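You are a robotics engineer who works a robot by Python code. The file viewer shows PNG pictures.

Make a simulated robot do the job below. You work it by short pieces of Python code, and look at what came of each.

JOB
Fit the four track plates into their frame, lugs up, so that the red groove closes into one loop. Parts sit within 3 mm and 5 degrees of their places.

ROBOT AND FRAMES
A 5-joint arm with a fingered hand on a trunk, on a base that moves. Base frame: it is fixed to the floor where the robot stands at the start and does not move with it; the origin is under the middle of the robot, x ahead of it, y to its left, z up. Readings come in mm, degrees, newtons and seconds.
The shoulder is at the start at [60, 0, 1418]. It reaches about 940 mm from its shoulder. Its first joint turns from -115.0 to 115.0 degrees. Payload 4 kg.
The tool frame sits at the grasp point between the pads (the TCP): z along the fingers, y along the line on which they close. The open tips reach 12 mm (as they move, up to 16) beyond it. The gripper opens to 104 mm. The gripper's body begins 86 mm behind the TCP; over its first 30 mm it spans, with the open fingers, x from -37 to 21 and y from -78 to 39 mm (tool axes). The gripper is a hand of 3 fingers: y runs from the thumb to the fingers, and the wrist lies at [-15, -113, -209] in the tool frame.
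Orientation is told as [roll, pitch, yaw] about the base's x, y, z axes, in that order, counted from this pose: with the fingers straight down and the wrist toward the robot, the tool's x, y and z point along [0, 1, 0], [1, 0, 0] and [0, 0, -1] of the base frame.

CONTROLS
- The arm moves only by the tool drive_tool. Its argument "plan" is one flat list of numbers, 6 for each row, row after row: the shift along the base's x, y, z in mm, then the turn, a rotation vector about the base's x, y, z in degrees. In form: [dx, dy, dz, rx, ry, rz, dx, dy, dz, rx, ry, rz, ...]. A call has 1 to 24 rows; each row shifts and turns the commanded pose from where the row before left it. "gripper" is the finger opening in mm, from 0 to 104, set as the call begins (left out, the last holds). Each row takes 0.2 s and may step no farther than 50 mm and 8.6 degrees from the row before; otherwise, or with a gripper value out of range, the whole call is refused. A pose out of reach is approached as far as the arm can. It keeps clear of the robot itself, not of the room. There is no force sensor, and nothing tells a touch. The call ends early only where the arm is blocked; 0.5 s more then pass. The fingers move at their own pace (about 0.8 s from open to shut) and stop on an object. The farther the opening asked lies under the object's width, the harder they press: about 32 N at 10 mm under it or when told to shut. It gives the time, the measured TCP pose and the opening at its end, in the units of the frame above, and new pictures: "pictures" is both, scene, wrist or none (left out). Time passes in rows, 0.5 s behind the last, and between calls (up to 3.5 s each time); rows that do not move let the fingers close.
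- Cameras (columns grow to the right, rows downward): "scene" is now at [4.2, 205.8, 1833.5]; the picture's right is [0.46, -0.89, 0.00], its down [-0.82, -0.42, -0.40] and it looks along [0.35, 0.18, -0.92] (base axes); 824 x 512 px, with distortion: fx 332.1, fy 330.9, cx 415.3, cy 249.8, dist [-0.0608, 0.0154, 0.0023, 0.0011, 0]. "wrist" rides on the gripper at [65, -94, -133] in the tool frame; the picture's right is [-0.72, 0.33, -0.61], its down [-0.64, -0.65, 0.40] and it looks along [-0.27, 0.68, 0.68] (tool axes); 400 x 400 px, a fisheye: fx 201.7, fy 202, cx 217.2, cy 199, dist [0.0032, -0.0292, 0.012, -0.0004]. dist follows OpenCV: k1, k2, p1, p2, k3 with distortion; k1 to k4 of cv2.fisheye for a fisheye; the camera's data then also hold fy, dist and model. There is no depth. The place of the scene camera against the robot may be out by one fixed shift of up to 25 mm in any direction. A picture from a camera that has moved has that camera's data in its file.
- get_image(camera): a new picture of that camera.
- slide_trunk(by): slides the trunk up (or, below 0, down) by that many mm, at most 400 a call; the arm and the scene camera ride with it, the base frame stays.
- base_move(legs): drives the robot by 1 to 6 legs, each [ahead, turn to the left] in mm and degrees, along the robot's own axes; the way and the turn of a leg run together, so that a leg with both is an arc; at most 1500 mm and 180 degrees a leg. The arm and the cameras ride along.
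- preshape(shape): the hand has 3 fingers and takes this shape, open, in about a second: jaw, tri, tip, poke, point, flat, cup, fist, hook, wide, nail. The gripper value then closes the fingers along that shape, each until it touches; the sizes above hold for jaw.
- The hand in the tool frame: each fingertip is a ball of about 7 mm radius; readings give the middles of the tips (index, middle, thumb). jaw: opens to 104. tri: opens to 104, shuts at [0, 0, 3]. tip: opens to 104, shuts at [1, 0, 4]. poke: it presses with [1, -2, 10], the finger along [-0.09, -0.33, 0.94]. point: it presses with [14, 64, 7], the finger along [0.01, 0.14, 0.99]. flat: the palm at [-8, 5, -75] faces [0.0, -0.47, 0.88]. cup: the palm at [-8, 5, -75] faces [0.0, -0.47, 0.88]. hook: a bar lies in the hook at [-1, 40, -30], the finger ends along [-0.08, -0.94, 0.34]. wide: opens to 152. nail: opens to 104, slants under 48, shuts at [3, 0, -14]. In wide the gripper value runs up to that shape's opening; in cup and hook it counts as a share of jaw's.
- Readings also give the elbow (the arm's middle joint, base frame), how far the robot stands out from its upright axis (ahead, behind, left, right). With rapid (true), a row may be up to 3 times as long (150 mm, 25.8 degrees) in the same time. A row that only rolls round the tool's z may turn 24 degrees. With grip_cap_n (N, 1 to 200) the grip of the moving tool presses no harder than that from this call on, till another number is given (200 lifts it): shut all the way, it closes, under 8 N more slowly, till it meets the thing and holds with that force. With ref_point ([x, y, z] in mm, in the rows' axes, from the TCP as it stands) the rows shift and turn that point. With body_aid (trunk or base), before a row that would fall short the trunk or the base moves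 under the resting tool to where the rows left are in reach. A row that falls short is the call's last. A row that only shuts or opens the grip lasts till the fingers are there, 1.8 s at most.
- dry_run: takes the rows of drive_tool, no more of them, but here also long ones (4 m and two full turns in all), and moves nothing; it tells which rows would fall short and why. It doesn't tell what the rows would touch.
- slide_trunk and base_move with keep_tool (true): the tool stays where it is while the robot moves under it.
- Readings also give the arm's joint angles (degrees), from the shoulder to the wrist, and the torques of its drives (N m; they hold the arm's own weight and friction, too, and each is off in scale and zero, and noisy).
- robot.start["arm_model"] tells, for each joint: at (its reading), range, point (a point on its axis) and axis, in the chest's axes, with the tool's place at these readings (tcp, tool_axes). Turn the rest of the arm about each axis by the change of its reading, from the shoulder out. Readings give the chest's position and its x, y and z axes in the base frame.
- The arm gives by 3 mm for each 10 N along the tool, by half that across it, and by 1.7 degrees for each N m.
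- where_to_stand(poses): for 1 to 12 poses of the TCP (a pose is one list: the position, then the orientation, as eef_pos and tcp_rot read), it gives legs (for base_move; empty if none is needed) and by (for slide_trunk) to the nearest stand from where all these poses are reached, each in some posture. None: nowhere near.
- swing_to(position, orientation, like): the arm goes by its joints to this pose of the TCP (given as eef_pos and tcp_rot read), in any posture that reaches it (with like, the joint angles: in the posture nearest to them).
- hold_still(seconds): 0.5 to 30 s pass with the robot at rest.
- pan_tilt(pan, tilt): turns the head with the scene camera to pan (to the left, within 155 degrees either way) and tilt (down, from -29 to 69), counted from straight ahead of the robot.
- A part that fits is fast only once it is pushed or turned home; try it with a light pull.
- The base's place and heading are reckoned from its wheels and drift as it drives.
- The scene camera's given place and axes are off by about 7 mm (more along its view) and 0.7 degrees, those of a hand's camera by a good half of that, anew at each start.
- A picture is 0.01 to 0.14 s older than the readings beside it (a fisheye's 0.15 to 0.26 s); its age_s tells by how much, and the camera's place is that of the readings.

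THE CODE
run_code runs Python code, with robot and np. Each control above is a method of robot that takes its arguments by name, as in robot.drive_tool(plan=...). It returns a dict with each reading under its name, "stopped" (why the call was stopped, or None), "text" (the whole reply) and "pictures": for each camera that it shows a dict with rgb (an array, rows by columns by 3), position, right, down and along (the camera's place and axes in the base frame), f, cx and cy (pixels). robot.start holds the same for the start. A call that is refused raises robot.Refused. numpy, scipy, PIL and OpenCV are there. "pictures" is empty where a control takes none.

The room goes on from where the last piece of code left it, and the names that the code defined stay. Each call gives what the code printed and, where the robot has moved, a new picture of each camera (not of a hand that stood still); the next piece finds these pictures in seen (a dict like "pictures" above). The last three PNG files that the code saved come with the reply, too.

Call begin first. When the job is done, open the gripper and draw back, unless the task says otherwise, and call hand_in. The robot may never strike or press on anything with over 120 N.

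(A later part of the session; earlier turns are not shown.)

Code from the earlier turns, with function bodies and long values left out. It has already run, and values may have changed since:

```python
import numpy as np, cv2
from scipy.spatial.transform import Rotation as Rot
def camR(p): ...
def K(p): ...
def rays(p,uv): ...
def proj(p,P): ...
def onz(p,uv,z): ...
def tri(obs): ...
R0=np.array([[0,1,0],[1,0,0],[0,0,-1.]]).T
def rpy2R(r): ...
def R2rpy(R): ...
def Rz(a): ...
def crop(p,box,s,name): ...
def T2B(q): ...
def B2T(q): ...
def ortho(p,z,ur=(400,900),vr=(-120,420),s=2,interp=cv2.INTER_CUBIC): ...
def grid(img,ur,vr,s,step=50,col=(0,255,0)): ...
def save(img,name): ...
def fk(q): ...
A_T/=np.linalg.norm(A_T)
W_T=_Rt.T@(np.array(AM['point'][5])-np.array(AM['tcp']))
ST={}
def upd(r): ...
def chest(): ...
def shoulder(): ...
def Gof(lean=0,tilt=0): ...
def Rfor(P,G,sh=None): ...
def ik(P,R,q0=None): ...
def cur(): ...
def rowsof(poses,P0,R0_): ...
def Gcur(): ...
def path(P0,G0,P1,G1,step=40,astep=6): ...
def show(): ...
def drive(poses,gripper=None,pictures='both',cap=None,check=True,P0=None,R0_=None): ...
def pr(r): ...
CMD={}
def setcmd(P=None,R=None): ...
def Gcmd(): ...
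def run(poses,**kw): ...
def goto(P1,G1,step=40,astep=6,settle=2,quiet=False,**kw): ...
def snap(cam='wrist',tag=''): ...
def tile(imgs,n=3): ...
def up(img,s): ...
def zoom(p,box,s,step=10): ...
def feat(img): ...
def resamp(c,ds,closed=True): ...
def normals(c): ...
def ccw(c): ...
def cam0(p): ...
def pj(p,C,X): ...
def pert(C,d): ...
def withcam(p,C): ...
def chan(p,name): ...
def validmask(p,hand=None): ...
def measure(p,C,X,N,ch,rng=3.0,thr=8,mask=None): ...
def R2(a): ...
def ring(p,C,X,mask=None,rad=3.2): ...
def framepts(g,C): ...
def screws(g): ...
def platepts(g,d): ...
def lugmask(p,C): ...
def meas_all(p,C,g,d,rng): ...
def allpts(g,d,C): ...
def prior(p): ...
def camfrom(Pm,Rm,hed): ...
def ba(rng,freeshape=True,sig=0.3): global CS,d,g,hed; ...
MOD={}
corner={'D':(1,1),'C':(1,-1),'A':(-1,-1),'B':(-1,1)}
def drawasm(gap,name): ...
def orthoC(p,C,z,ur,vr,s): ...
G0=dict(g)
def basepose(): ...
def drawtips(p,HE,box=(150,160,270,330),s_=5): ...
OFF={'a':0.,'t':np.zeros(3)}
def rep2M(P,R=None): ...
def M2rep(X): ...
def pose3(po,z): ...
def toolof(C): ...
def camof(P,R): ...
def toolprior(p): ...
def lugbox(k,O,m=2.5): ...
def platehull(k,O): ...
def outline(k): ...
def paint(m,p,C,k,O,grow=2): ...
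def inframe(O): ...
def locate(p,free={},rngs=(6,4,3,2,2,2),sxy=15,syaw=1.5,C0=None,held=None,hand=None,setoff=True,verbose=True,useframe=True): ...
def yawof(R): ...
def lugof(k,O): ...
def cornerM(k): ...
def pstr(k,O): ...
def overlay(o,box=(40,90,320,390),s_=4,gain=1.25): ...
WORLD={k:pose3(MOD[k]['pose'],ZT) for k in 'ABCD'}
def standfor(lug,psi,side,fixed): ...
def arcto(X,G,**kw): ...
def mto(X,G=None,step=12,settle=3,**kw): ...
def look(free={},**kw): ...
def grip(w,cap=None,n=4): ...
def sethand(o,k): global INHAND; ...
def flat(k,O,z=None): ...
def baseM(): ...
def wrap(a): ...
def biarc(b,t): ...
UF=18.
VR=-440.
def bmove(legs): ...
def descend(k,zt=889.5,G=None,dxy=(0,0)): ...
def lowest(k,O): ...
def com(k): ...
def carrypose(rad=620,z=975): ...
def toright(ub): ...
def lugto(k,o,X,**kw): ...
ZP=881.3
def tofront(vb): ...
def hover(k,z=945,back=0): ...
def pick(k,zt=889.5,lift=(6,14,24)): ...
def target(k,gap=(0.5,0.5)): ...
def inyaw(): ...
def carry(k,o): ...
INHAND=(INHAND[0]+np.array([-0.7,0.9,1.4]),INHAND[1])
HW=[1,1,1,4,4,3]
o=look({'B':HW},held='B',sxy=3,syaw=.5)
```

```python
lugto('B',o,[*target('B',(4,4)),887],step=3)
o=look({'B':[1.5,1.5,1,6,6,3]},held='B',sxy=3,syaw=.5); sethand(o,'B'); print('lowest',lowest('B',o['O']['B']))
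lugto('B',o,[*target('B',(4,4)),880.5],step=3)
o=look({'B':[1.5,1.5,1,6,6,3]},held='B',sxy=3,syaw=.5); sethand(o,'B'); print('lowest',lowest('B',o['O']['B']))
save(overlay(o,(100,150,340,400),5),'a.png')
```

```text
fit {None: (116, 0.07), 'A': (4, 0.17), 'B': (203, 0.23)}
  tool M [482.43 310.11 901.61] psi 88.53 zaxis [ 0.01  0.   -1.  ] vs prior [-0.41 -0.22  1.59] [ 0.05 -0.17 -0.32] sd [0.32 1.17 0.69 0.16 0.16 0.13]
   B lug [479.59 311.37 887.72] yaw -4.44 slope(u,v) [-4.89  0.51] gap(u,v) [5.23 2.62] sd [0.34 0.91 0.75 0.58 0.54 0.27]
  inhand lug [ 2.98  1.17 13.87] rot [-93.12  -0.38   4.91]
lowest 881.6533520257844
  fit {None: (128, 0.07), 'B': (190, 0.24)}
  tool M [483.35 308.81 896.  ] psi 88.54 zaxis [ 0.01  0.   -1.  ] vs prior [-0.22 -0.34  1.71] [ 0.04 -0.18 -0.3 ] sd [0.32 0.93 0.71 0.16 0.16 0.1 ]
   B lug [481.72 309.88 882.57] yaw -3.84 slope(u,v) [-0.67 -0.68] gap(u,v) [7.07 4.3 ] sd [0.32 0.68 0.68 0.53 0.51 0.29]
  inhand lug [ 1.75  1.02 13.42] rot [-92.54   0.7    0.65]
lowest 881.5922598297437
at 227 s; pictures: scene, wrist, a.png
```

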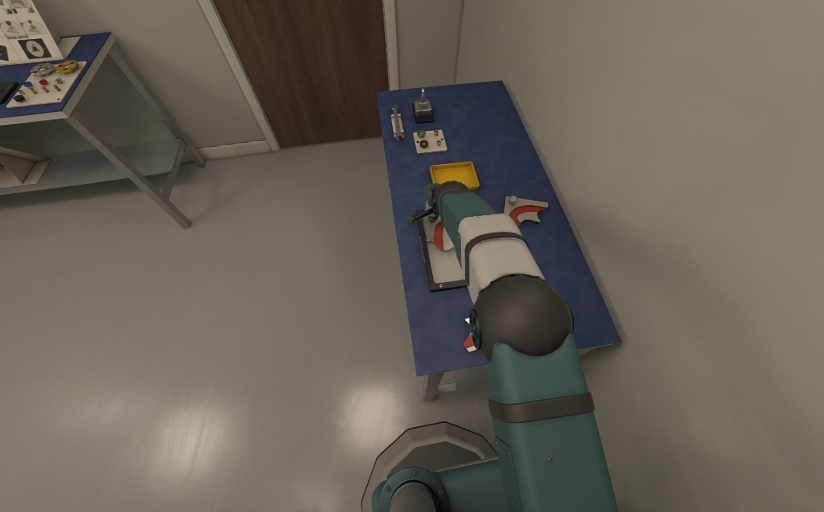

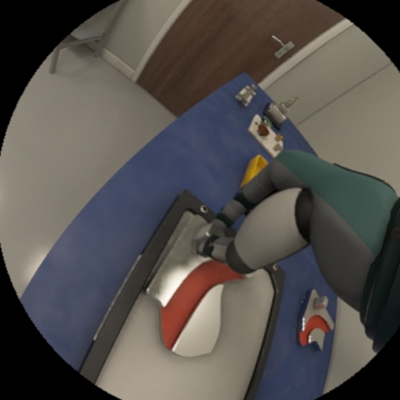

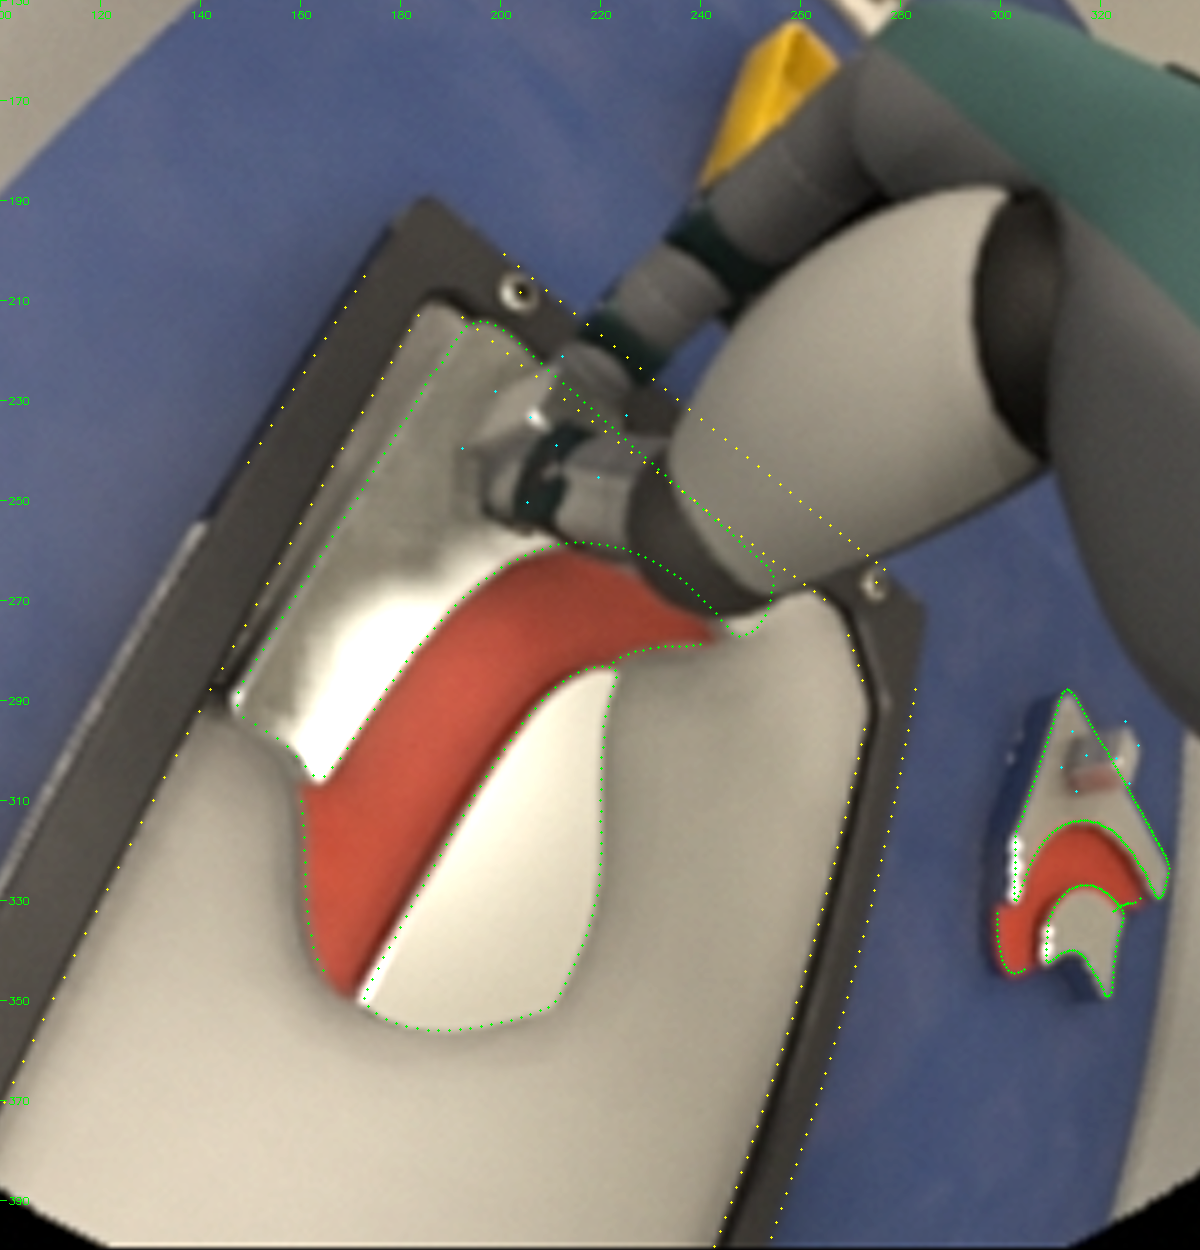

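```python
def rel(dx,step=1.5,**kw):
    X=rep2M(CMD['P'])+np.array(dx,float); return mto(X,step=step,**kw)
FL=[1.5,1.5,.5,1.5,1.5,3]
for dx in([-4,2,-0.5],[-2.5,2,0],[-1.5,1.5,0]):
    rel(dx); o=look({'B':FL},held='B',sxy=3,syaw=.5); sethand(o,'B')
save(overlay(o,(100,150,340,400),5),'a.png')
```

```text
fit {None: (112, 0.08), 'B': (198, 0.26)}
  tool M [479.11 312.37 896.12] psi 88.69 zaxis [ 0.  0. -1.] vs prior [-1.12  1.79  0.97] [ 0.09 -0.07 -0.4 ] sd [0.33 1.17 0.74 0.16 0.17 0.18]
   B lug [477.94 313.31 882.77] yaw -1.41 slope(u,v) [-0.75 -0.72] gap(u,v) [2.42 1.66] sd [0.45 0.82 0.7  0.49 0.45 0.3 ]
  inhand lug [ 1.26  0.89 13.35] rot [-90.26   0.73   0.73]
  fit {None: (110, 0.08), 'B': (195, 0.25)}
  tool M [476.66 314.15 895.92] psi 88.69 zaxis [ 0.  0. -1.] vs prior [-0.51  0.   -0.31] [ 0.06  0.02 -0.32] sd [0.33 1.15 0.76 0.16 0.17 0.19]
   B lug [475.82 314.99 882.51] yaw -0.03 slope(u,v) [-0.67 -0.88] gap(u,v) [-0.18  0.46] sd [0.46 0.77 0.7  0.5  0.44 0.31]
  inhand lug [ 0.89  0.8  13.4 ] rot [-88.88   0.89   0.65]
  fit {None: (112, 0.07), 'B': (193, 0.27)}
  tool M [476.43 314.98 895.68] psi 88.62 zaxis [ 0.  0. -1.] vs prior [ 0.15 -0.02 -0.27] [ 0.04  0.   -0.28] sd [0.32 1.14 0.76 0.16 0.17 0.18]
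   B lug [476.02 315.77 882.35] yaw 0.36 slope(u,v) [-0.47 -0.78] gap(u,v) [-0.11 -0.19] sd [0.45 0.75 0.72 0.49 0.44 0.31]
  inhand lug [ 0.45  0.76 13.33] rot [-88.42   0.79   0.46]
at 233 s; pictures: scene, wrist, a.png
```

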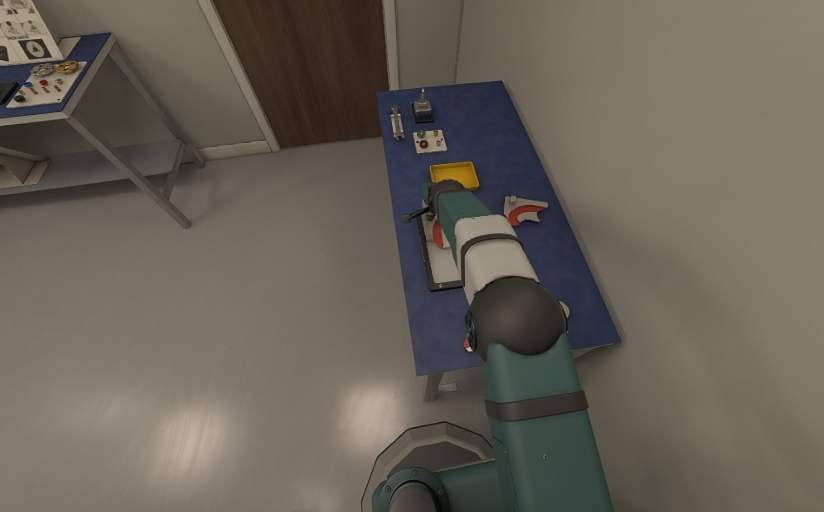

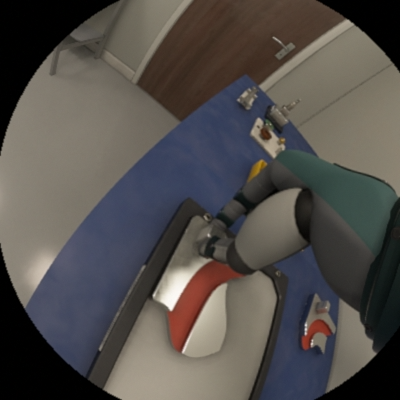

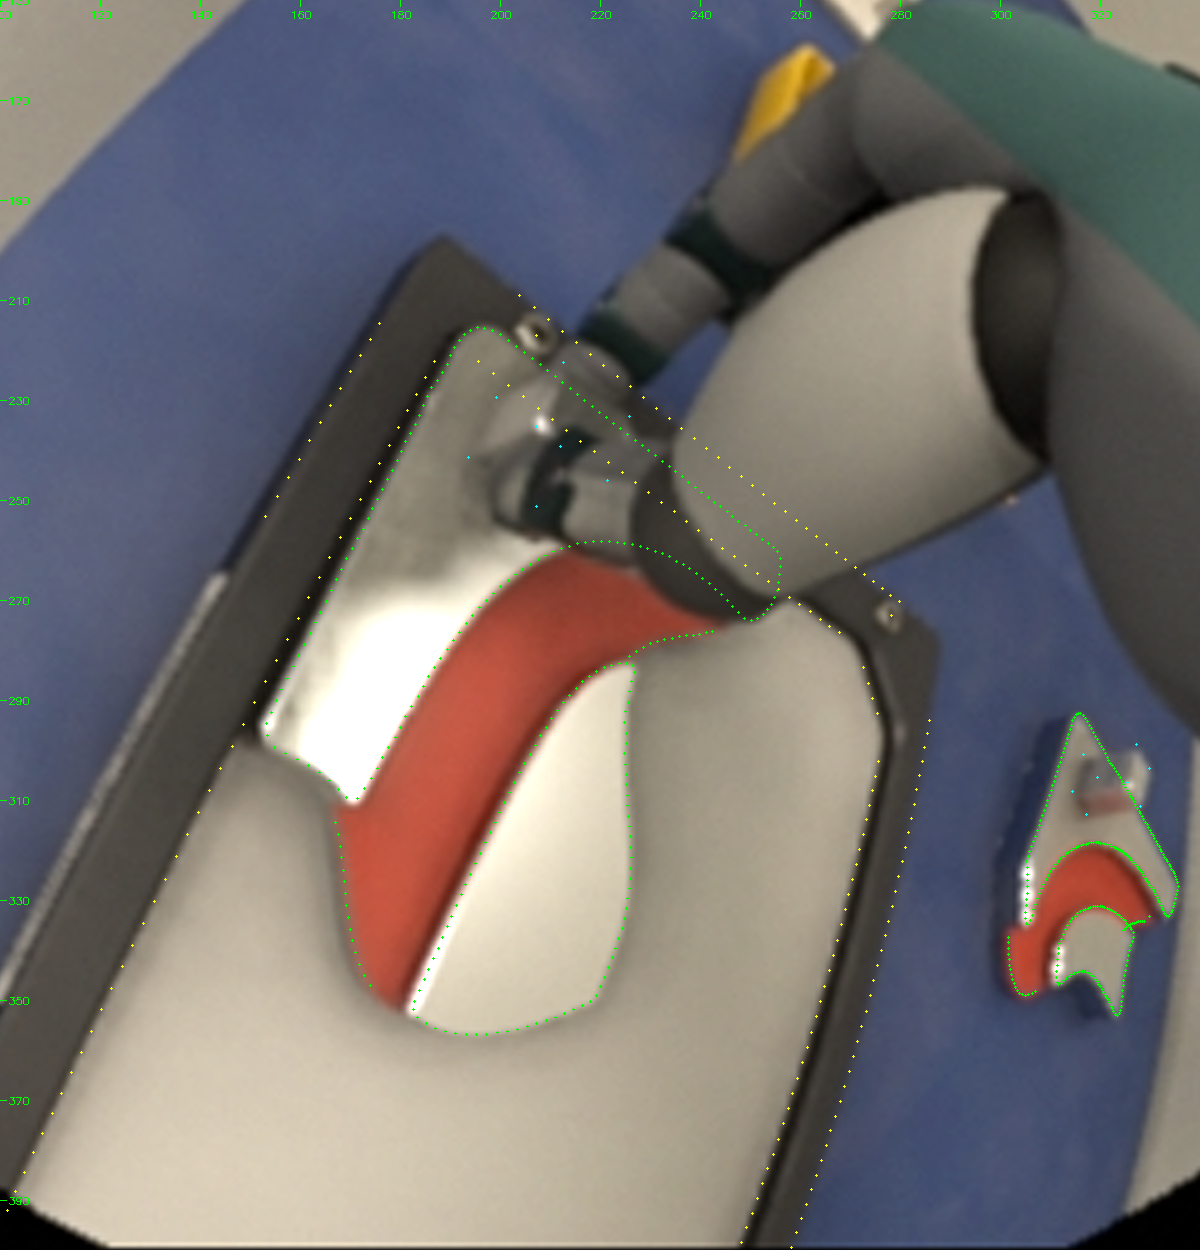

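```python
rel([0,1,-0.7]); o=look({'B':FL},held='B',sxy=3,syaw=.5); sethand(o,'B')
def release(k,o):
    grip(20,n=3); grip(40,n=3); WORLD[k]=flat(k,o['O'][k],ZP); rel([0,0,40],step=8)
release('B',o)
def survey(pts,ks,name='a.png',box=(40,110,320,400)):
    vs=[]
    for X in pts:
        mto(X,step=25); o=look({k:[1.5,1.5,.3,.1,.1,2] for k in ks},sxy=3,syaw=.5); vs.append(o)
    save(tile([overlay(v,box,3) for v in vs[:4]],2),name); return vs
vs=survey([[480,310,935],[530,315,935],[560,280,935],[520,220,935]],'B')
```

```text
fit {None: (111, 0.08), 'B': (197, 0.27)}
  tool M [476.64 315.3  895.46] psi 88.58 zaxis [ 0.  0. -1.] vs prior [-0.28  0.16  0.77] [ 0.05 -0.05 -0.14] sd [0.32 1.12 0.76 0.16 0.17 0.17]
   B lug [476.25 315.85 882.15] yaw 0.23 slope(u,v) [-0.34 -0.71] gap(u,v) [ 0.16 -0.32] sd [0.44 0.71 0.71 0.5  0.44 0.3 ]
  inhand lug [ 0.44  0.53 13.3 ] rot [-88.5    0.72   0.32]
grip 19.1 [[-0.3, 16.8, 4.1], [-8.9, -4.1, -47.5], [-0.4, -18.2, 3.7]]
grip 40.1 [[-0.6, 27.1, 4.6], [-8.8, -4.8, -47.1], [0.1, -29.6, 3.0]]
  fit {None: (132, 0.1), 'A': (114, 0.16), 'B': (189, 0.25)}
  tool M [477.97 312.59 932.56] psi 88.68 zaxis [ 0.01 -0.   -1.  ] vs prior [-2.67  1.89 -1.64] [ 0.06 -0.22  0.17] sd [0.32 1.02 0.53 0.14 0.11 0.13]
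   B lug [476.1  316.21 881.46] yaw 0.75 slope(u,v) [ 0.01 -0.01] gap(u,v) [-0.16 -0.49] sd [0.33 0.58 0.27 0.1  0.1  0.25]
  fit {None: (133, 0.12), 'A': (212, 0.14), 'B': (263, 0.17)}
  tool M [531.18 313.43 932.76] psi 84.72 zaxis [ 0.01 -0.   -1.  ] vs prior [-0.64 -1.49  0.57] [-0.02 -0.19 -0.22] sd [0.29 0.73 0.32 0.12 0.08 0.09]
   B lug [476.08 316.42 881.43] yaw 0.19 slope(u,v) [0.02 0.01] gap(u,v) [ 0.  -0.9] sd [0.22 0.44 0.26 0.1  0.1  0.15]
  fit {None: (167, 0.13), 'A': (164, 0.11), 'B': (259, 0.18)}
  tool M [559.69 278.76 935.98] psi 82.41 zaxis [ 0.01 -0.   -1.  ] vs prior [-1.7  -0.53  2.55] [-0.03 -0.23 -0.01] sd [0.3  0.57 0.25 0.12 0.07 0.06]
   B lug [475.87 315.94 881.48] yaw 0.49 slope(u,v) [0.01 0.01] gap(u,v) [-0.3  -0.32] sd [0.18 0.3  0.26 0.1  0.1  0.14]
  fit {None: (182, 0.1), 'A': (52, 0.15), 'B': (235, 0.17)}
  tool M [518.45 220.94 936.85] psi 85.19 zaxis [ 0.01  0.   -1.  ] vs prior [-2.48  1.5   2.3 ] [-0.03 -0.32 -0.26] sd [0.42 0.43 0.47 0.11 0.12 0.05]
   B lug [476.1  316.37 881.47] yaw 0.31 slope(u,v) [0.02 0.03] gap(u,v) [-0.01 -0.81] sd [0.24 0.34 0.28 0.1  0.1  0.2 ]
at 245 s; pictures: scene, wrist, a.png
```

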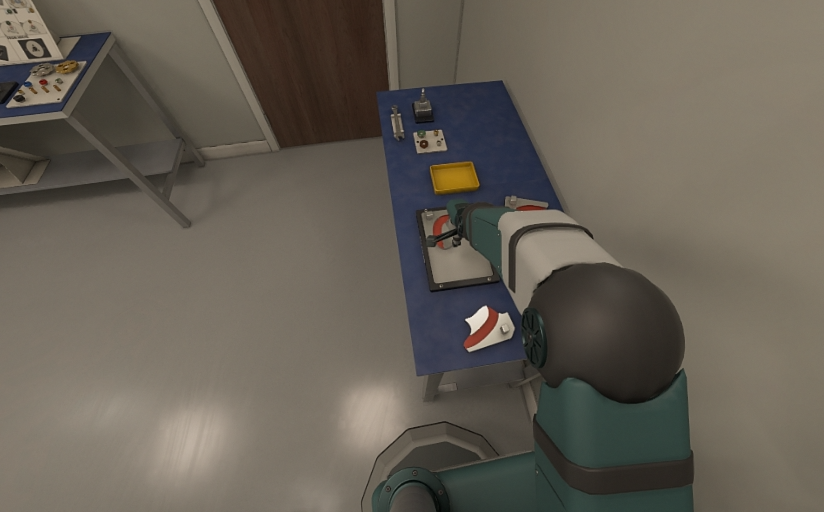

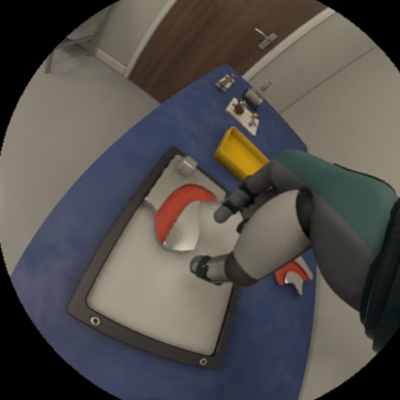

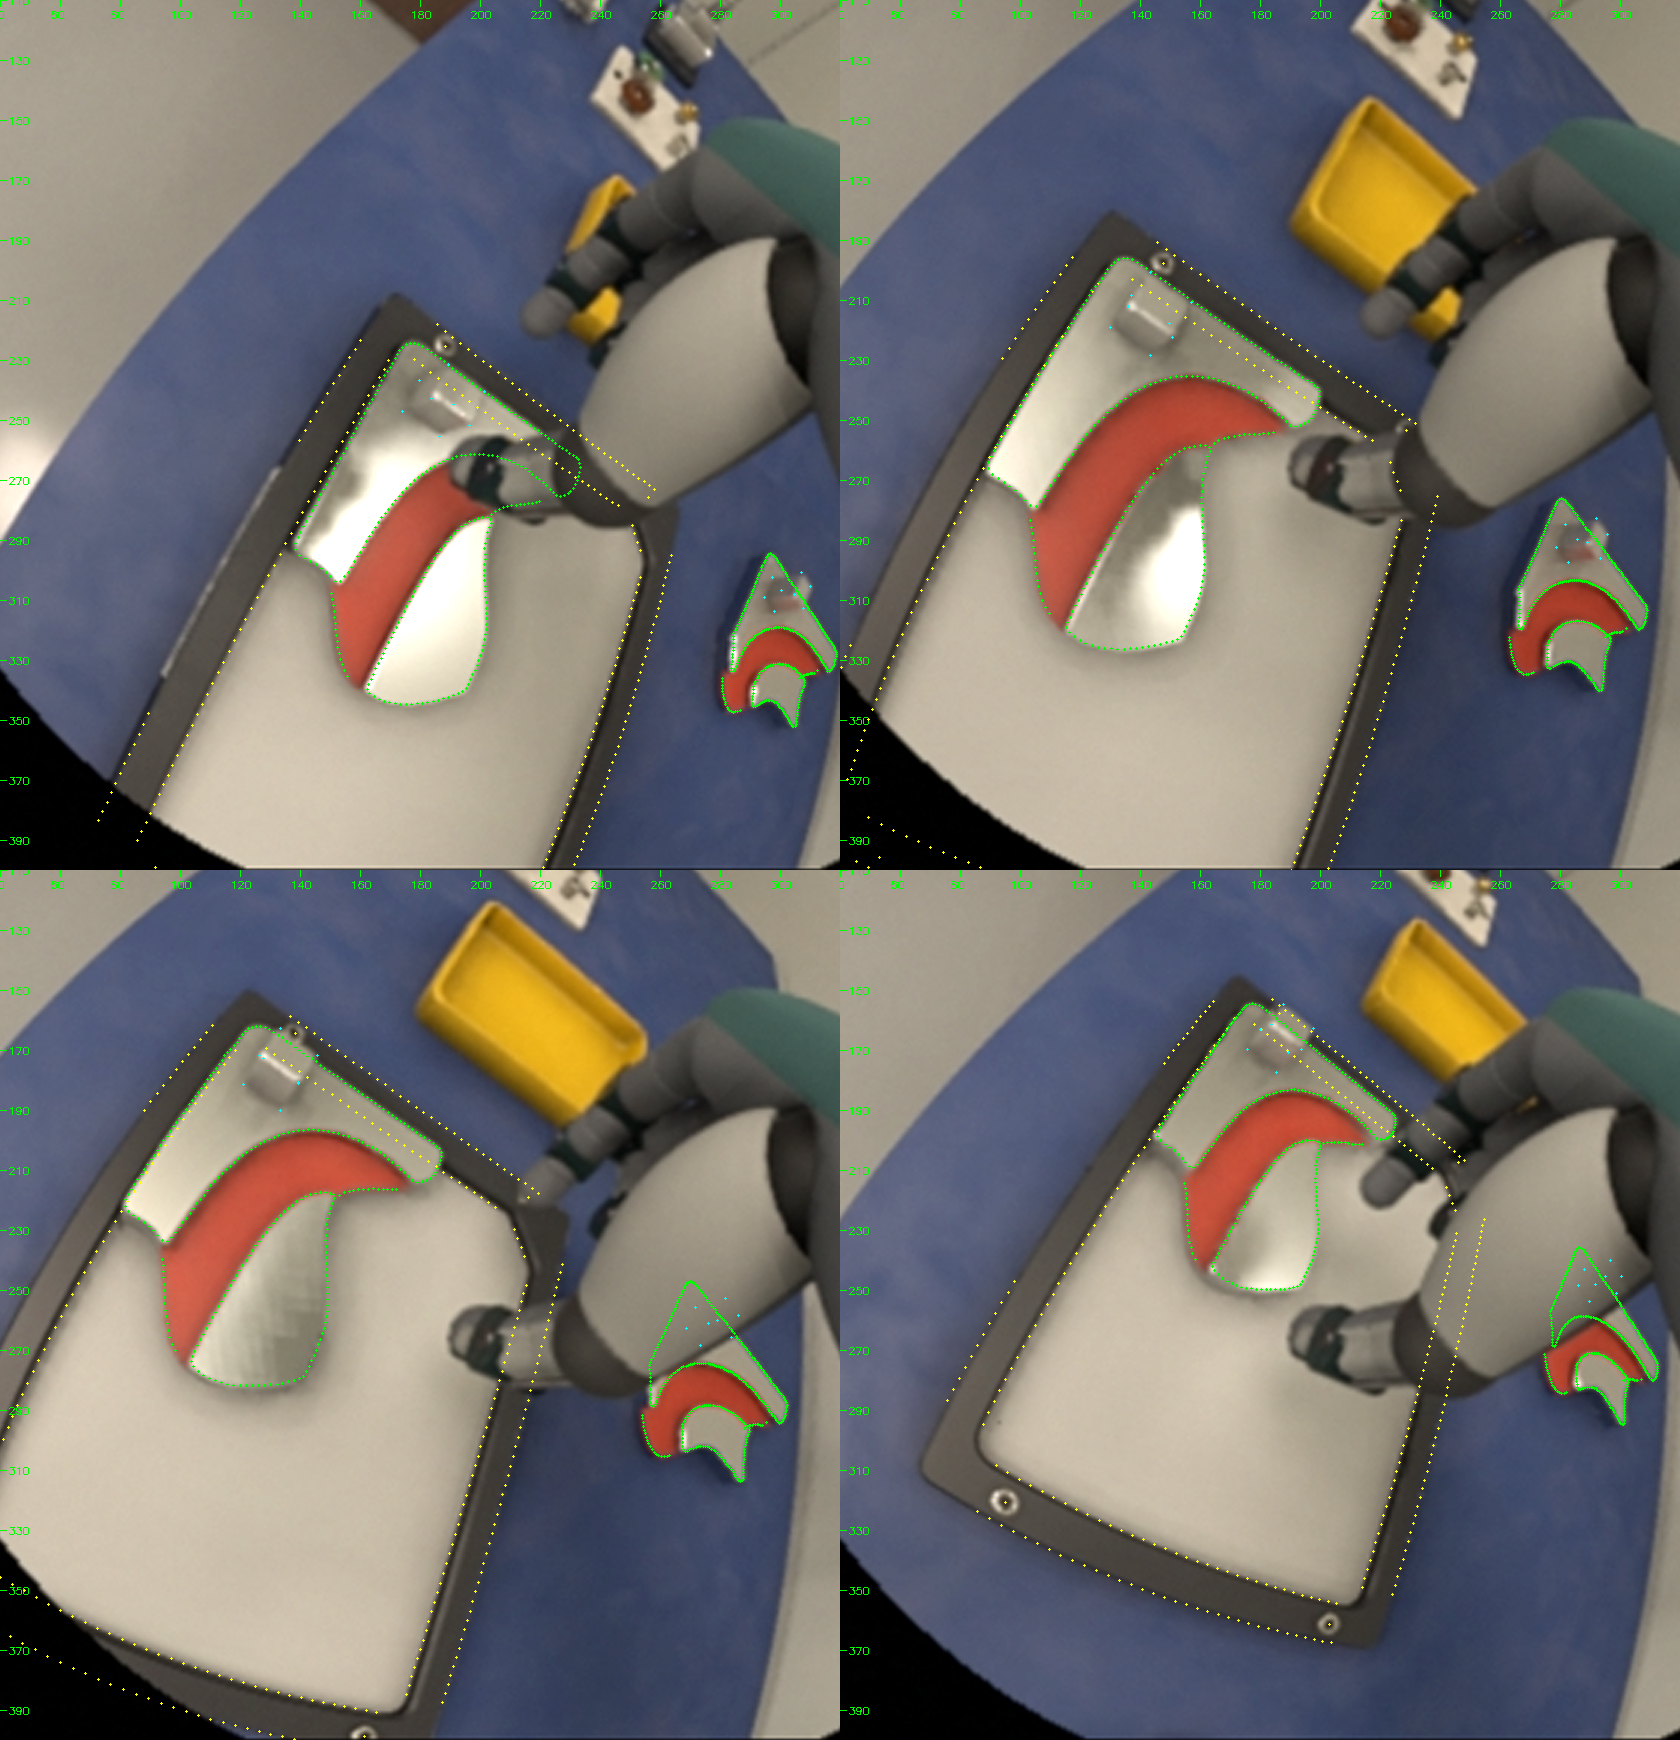

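```python
def avgpose(k,vs,z=None):
    w=np.array([1/v['sd'][6+6*list(v['free']).index(k)+5]**2 if 'free' in v else 1. for v in vs]); w/=w.sum()
    l=sum(wi*lugof(k,v['O'][k]) for wi,v in zip(w,vs)); a=sum(wi*yawof(v['O'][k][1]) for wi,v in zip(w,vs)); l[2]=ZP if z is None else z
    R=Rz(a); return l-R@np.r_[MOD[k]['lug'],0],R
WORLD['B']=avgpose('B',vs[1:]); print(pstr('B',WORLD['B']))
def gofront(k):
    arcto(carrypose(600),Gof(),step=30,pictures='none')
    st_=standfor(lugof(k,WORLD[k]),wrap(yawof(WORLD[k][1])+90),'front',UF); legs=tofront(st_[1]); print(st_,legs)
    if abs(legs[0][0])>5: bmove(legs[:1])
    bmove(legs[1:2]); b=baseM()
    if abs(b[1]-st_[1])>120: bmove(biarc(b,[UF-5,st_[1],-90]))
    elif abs(b[1]-st_[1])>6: bmove([[float((st_[1]-b[1])/np.sin(np.radians(b[2]))),0]])
gofront('A')
o=hover('A',back=25); save(overlay(o,(0,0,400,400),3),'a.png')
```

```text
lug [476.02 316.25 881.3 ] yaw 0.33 slope(u,v) [-0. -0.] gap(u,v) [-0.1  -0.68]
t 246.6 T [444.65 179.42 970.4 ] yaz 92.20 rpy [-0.3, 0.1, 115.2] grip 39.9 q [-90.1, 41.4, 103.7, -2.1, -0.5] stopped None
[ 18.   626.68] [[-55.00822433804398, 0.0], [-534.054577271282, -92.16588345568603], [-741.3841001380979, 0.0]]
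base M [ 366.42 -449.11    2.17] stopped None cmd-vs-read [-0.4   0.56  5.3 ] stands [286.0, 286.0, 650.0, 326.0]
base M [  19.13 -104.2   -90.93] stopped None cmd-vs-read [ 1.41 -0.49  6.3 ] stands [286.0, 286.0, 651.0, 326.0]
base M [  5.34 603.73 -90.03] stopped None cmd-vs-read [0.21 0.18 5.2 ] stands [286.0, 286.0, 651.0, 326.0]
t 258.8 T [695.83 361.67 940.1 ] yaz -17.70 rpy [-0.5, 0.3, 5.3] grip 39.9 q [-72.6, 60.0, 71.3, 11.9, -0.6] stopped None
  fit {None: (193, 0.09), 'A': (144, 0.22), 'B': (52, 1.54)}
  tool M [690.52 352.44 941.47] psi -18.21 zaxis [-0. -0. -1.] vs prior [-0.9  15.55 -0.21] [-0.05  0.05 -0.55] sd [0.72 0.34 0.81 0.13 0.14 0.12]
   A lug [718.12 336.39 874.93] yaw -109.54 slope(u,v) [ 0.01 -0.01] gap(u,v) [249.49 238.85] sd [0.63 0.39 0.2  0.1  0.1  0.22]
base [  4.62 623.16 -90.37] want psi -19.699834293232925
at 259 s; pictures: scene, wrist, a.png
```

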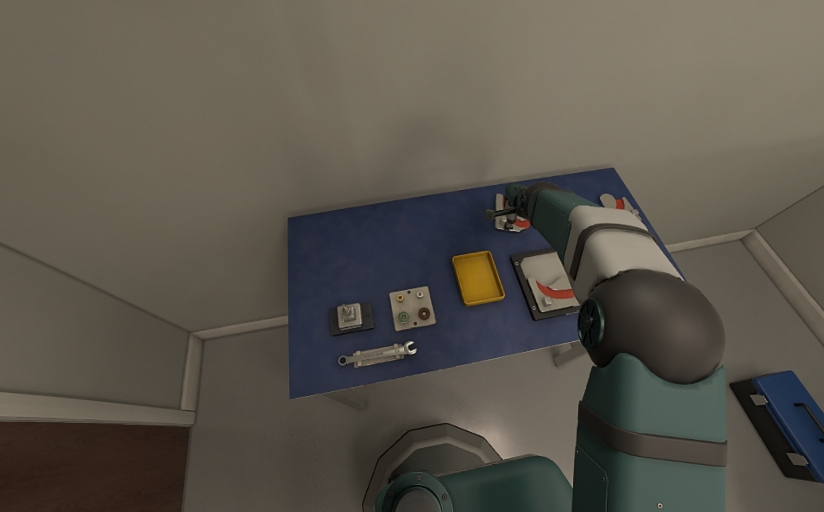

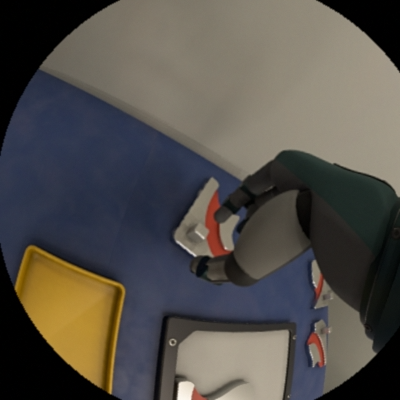

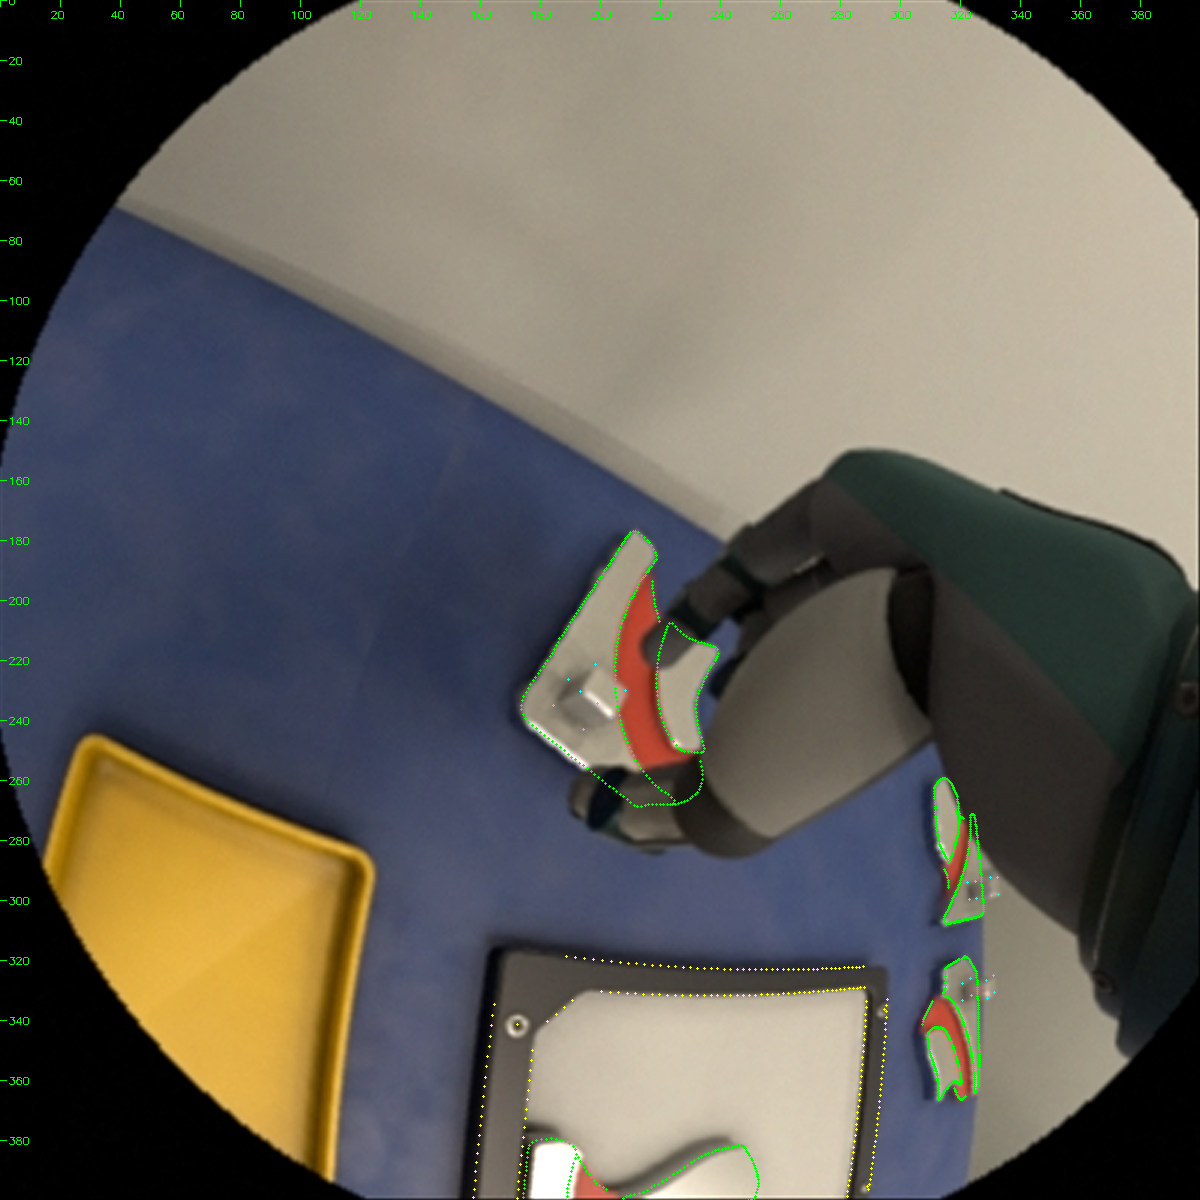

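```python
def resync():
    P,R=cur(); dP=CMD['P']-P; Pc=CMD['P'].copy(); G=Gcmd()
    setcmd(np.r_[Pc[:2],Pc[2]-0.6*dP[2]],R); OFF['t'][2]+=0.6*dP[2]
    goto(CMD['P'],G,pictures='none')
resync()
def pick(k,zt=889.5,lift=(6,14,24),offs=2.5):
    dxy=WORLD[k][1][:2,0]*offs*np.sign((com(k)[0]-MOD[k]['lug'])[0])
    o=descend(k,zt,G=Gof(),dxy=dxy)
    grip(22); grip(0,cap=200,n=6)
    o=look({k:[3,3,.2,.2,.2,4]},sxy=1.5,syaw=0.4); sethand(o,k); i1=overlay(o,(120,170,260,310),6); GR[k]=(INHAND,o)
    x0=o['tool'][0].copy()
    for dz in lift:
        mto(x0+[0,0,dz],step=3)
        o=look({k:[.7,.7,.4,6,6,3]},held=k,sxy=1.5,syaw=0.4,rngs=(6,4,3,2,2),verbose=False); print('  ',dz,ST['grip_width'],pstr(k,o['O'][k])); sethand(o,k)
    save(tile([i1,overlay(o,(70,140,350,420),3)],2),'a.png')
    return o
GR={}
o=pick('A')
```

```text
t 260.0 T [696.37 360.9  940.2 ] yaz -18.10 rpy [0.0, -0.2, 4.9] grip 39.9 q [-72.5, 59.8, 71.7, 11.3, 0.1] stopped None
   err [-0.22  0.57 -2.56] [-0.06 -0.19  0.06]
   z 912.0 err [ 2.93 -1.35 -0.43] psi -19.25
   z 900.0 err [-1.76 -0.26  0.11] psi -19.28
   z 889.5 err [0.35 0.53 0.63] psi -19.24
grip 21.7 [[0.8, 17.0, 3.8], [-8.8, -4.8, -47.1], [-0.1, -19.4, 3.3]]
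grip 5.9 [[1.5, 9.2, 4.3], [-9.2, -2.7, -55.6], [0.1, -11.7, 2.9]]
  fit {None: (148, 0.12), 'A': (124, 0.27)}
  tool M [717.52 334.47 890.13] psi -19.46 zaxis [ 0.  0. -1.] vs prior [-0.01 -0.39  0.72] [ 0.05 -0.11 -0.25] sd [0.61 0.32 0.68 0.12 0.14 0.11]
   A lug [718.59 336.2  874.87] yaw -109.21 slope(u,v) [-0.    0.04] gap(u,v) [249.81 238.59] sd [0.4  0.42 0.2  0.2  0.19 0.21]
  inhand lug [ 1.97  0.37 15.26] rot [-89.91   0.02   0.03]
   6 5.8 lug [718.52 337.31 880.1 ] yaw -106.60 slope(u,v) [-2.42  3.51] gap(u,v) [248.6  239.03]
  inhand lug [ 2.14 -0.29 15.26] rot [-87.33   3.45   2.52]
   14 5.6 lug [716.79 336.5  888.29] yaw -105.58 slope(u,v) [-3.13  4.81] gap(u,v) [246.44 237.9 ]
  inhand lug [ 2.34 -0.83 15.31] rot [-86.26   4.56   3.5 ]
   24 5.6 lug [718.53 337.24 898.8 ] yaw -106.81 slope(u,v) [-2.77  5.39] gap(u,v) [248.7  238.92]
  inhand lug [ 2.61 -0.63 15.37] rot [-87.59   4.41   4.18]
at 275 s; pictures: scene, wrist, a.png
```

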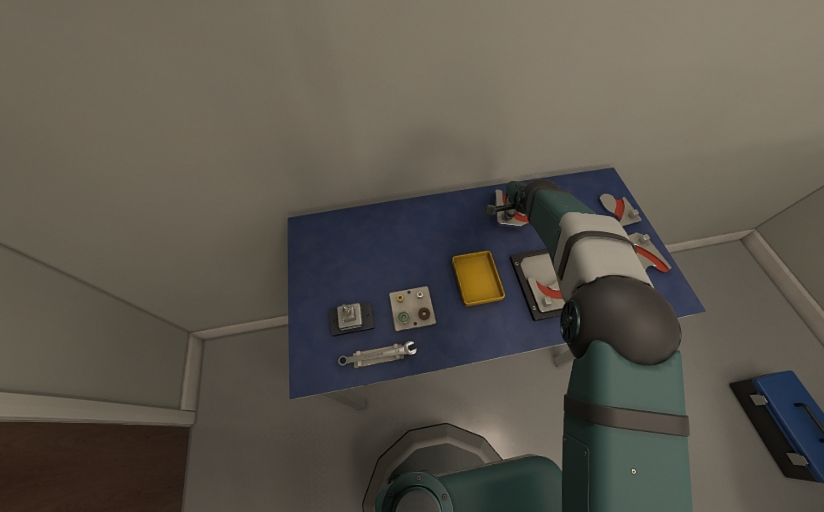

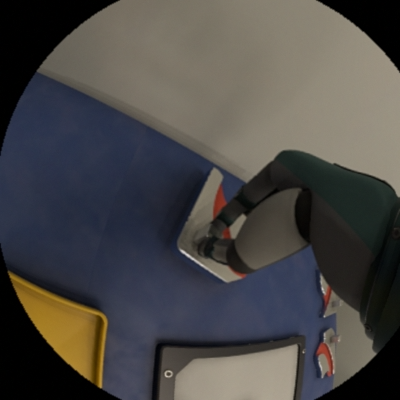

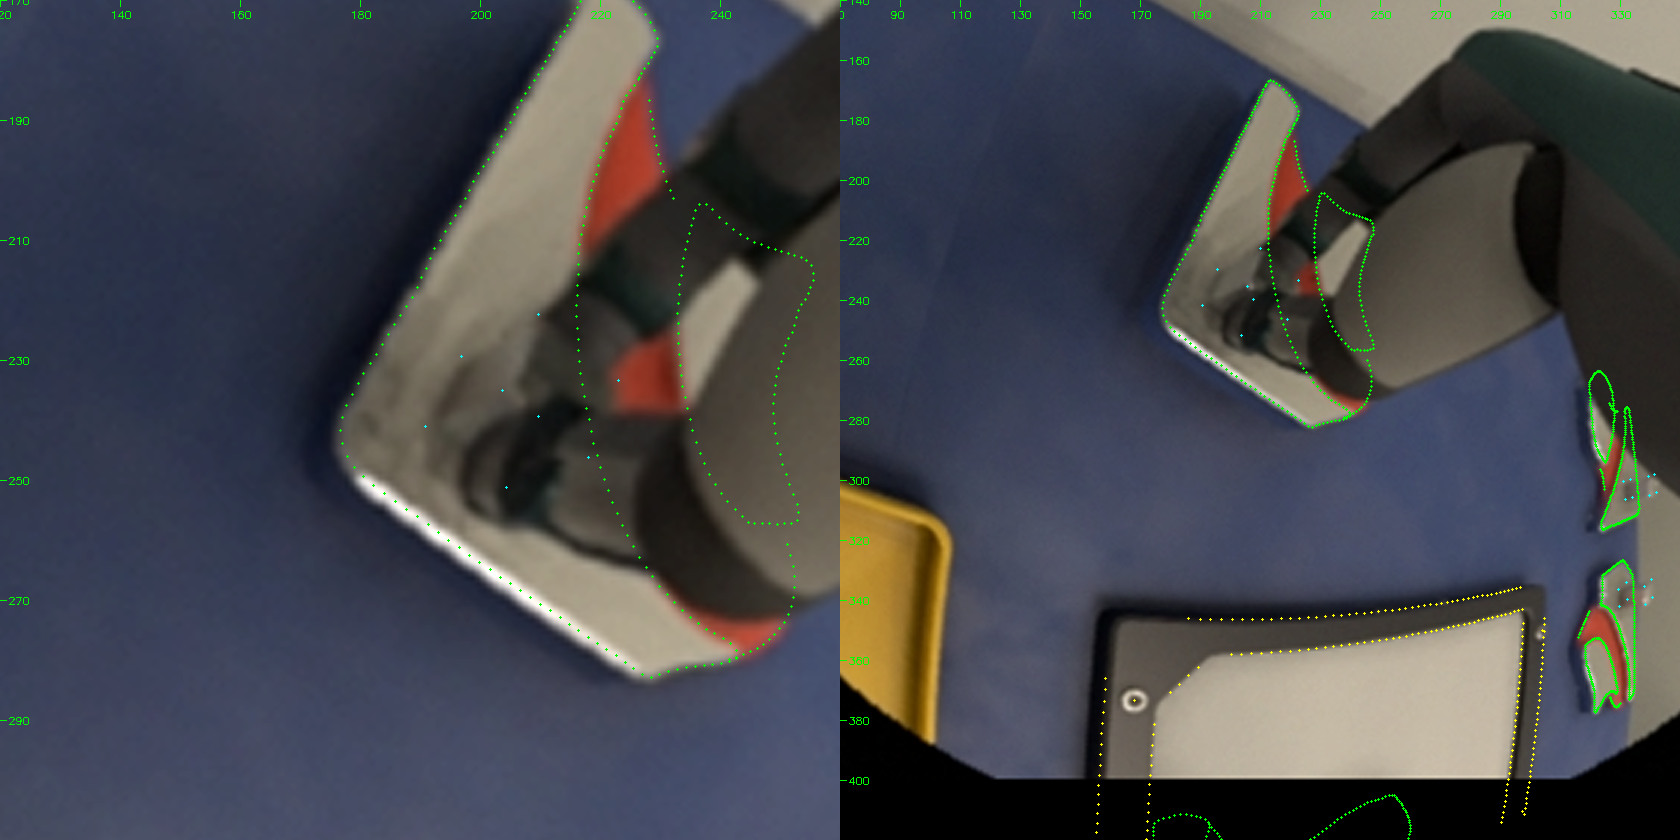

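```python
def level(k,frac=1.0):
    """tool attitude (against the arm plane) that levels the held plate, and the arm azimuth that gives it the frame's yaw"""
    Rp=R0@INHAND[1]; n=Rp[:,2]; ax=np.cross(n,[0,0,1.]); Rl=Rot.from_rotvec(ax*frac).as_matrix()
    R=Rz(G0['fa']-yawof(Rl@Rp))@Rl@R0; a=R@A_T; az=np.degrees(np.arctan2(a[1],a[0]))
    return Rz(-az)@R,az,R
def standlevel(k,frac=1.0):
    G,az,R=level(k,frac); lugt=INHAND[0]+INHAND[1]@np.r_[MOD[k]['lug'],0]
    W=np.r_[target(k),ZP]-R@lugt+R@W_T
    sh=rep2M(shoulder()); return W[0]-(W[1]-sh[1])/np.tan(np.radians(az))-sh[0],G,az
def carry(k,o):
    x0=o['tool'][0]; mto([x0[0],x0[1],975],step=8)
    arcto(carrypose(),Gof(),step=15,pictures='none')
    b=baseM()
    if b[1]>-20: bmove(biarc(b,[12,-100,-90]))
    bmove(toright(400)[:1])
    o=look({k:[1,1,.5,4,4,3]},held=k,sxy=20,syaw=2,rngs=(14,12,10,8,6,4,3,2,2)); print('base',baseM())
    save(overlay(o,(0,0,400,400),3),'a.png')
    return o
o=carry('A',o); sethand(o,'A'); print(standlevel('A'))
```

```text
t 281.5 T [632.18 578.47 973.4 ] yaz -1.10 rpy [0.3, 0.0, 21.9] grip 5.6 q [-90.0, 43.6, 98.4, 1.0, 0.3] stopped None
base M [  4.04 -74.11 -90.61] stopped None cmd-vs-read [-3.01 -2.05  1.4 ] stands [286.0, 286.0, 665.0, 326.0]
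base M [ 377.09 -432.33    1.99] stopped None cmd-vs-read [ 0.84 -1.42  2.4 ] stands [286.0, 286.0, 666.0, 326.0]
  fit {None: (185, 0.12), 'A': (88, 0.29), 'B': (6, 0.23), 'D': (35, 0.11)}
  tool M [392.44 179.86 972.5 ] psi 91.97 zaxis [-0.    0.01 -1.  ] vs prior [ -4.49 -14.11   0.17] [ 0.18 -0.05  0.12] sd [0.54 0.99 0.93 0.15 0.14 0.14]
   A lug [389.29 178.97 957.03] yaw 3.35 slope(u,v) [-5.95 -5.08] gap(u,v) [-85.23  33.92] sd [0.86 0.75 0.97 0.46 0.96 0.53]
base [ 373.01 -445.51    2.04]
  inhand lug [ 3.15 -0.87 15.48] rot [-88.78   4.88   6.15]
(np.float64(-29.18954449463007), array([[-0.11,  0.99,  0.1 ],
       [ 0.99,  0.12, -0.09],
       [-0.1 ,  0.09, -0.99]]), np.float64(81.51466243052725))
at 291 s; pictures: scene, wrist, a.png
```

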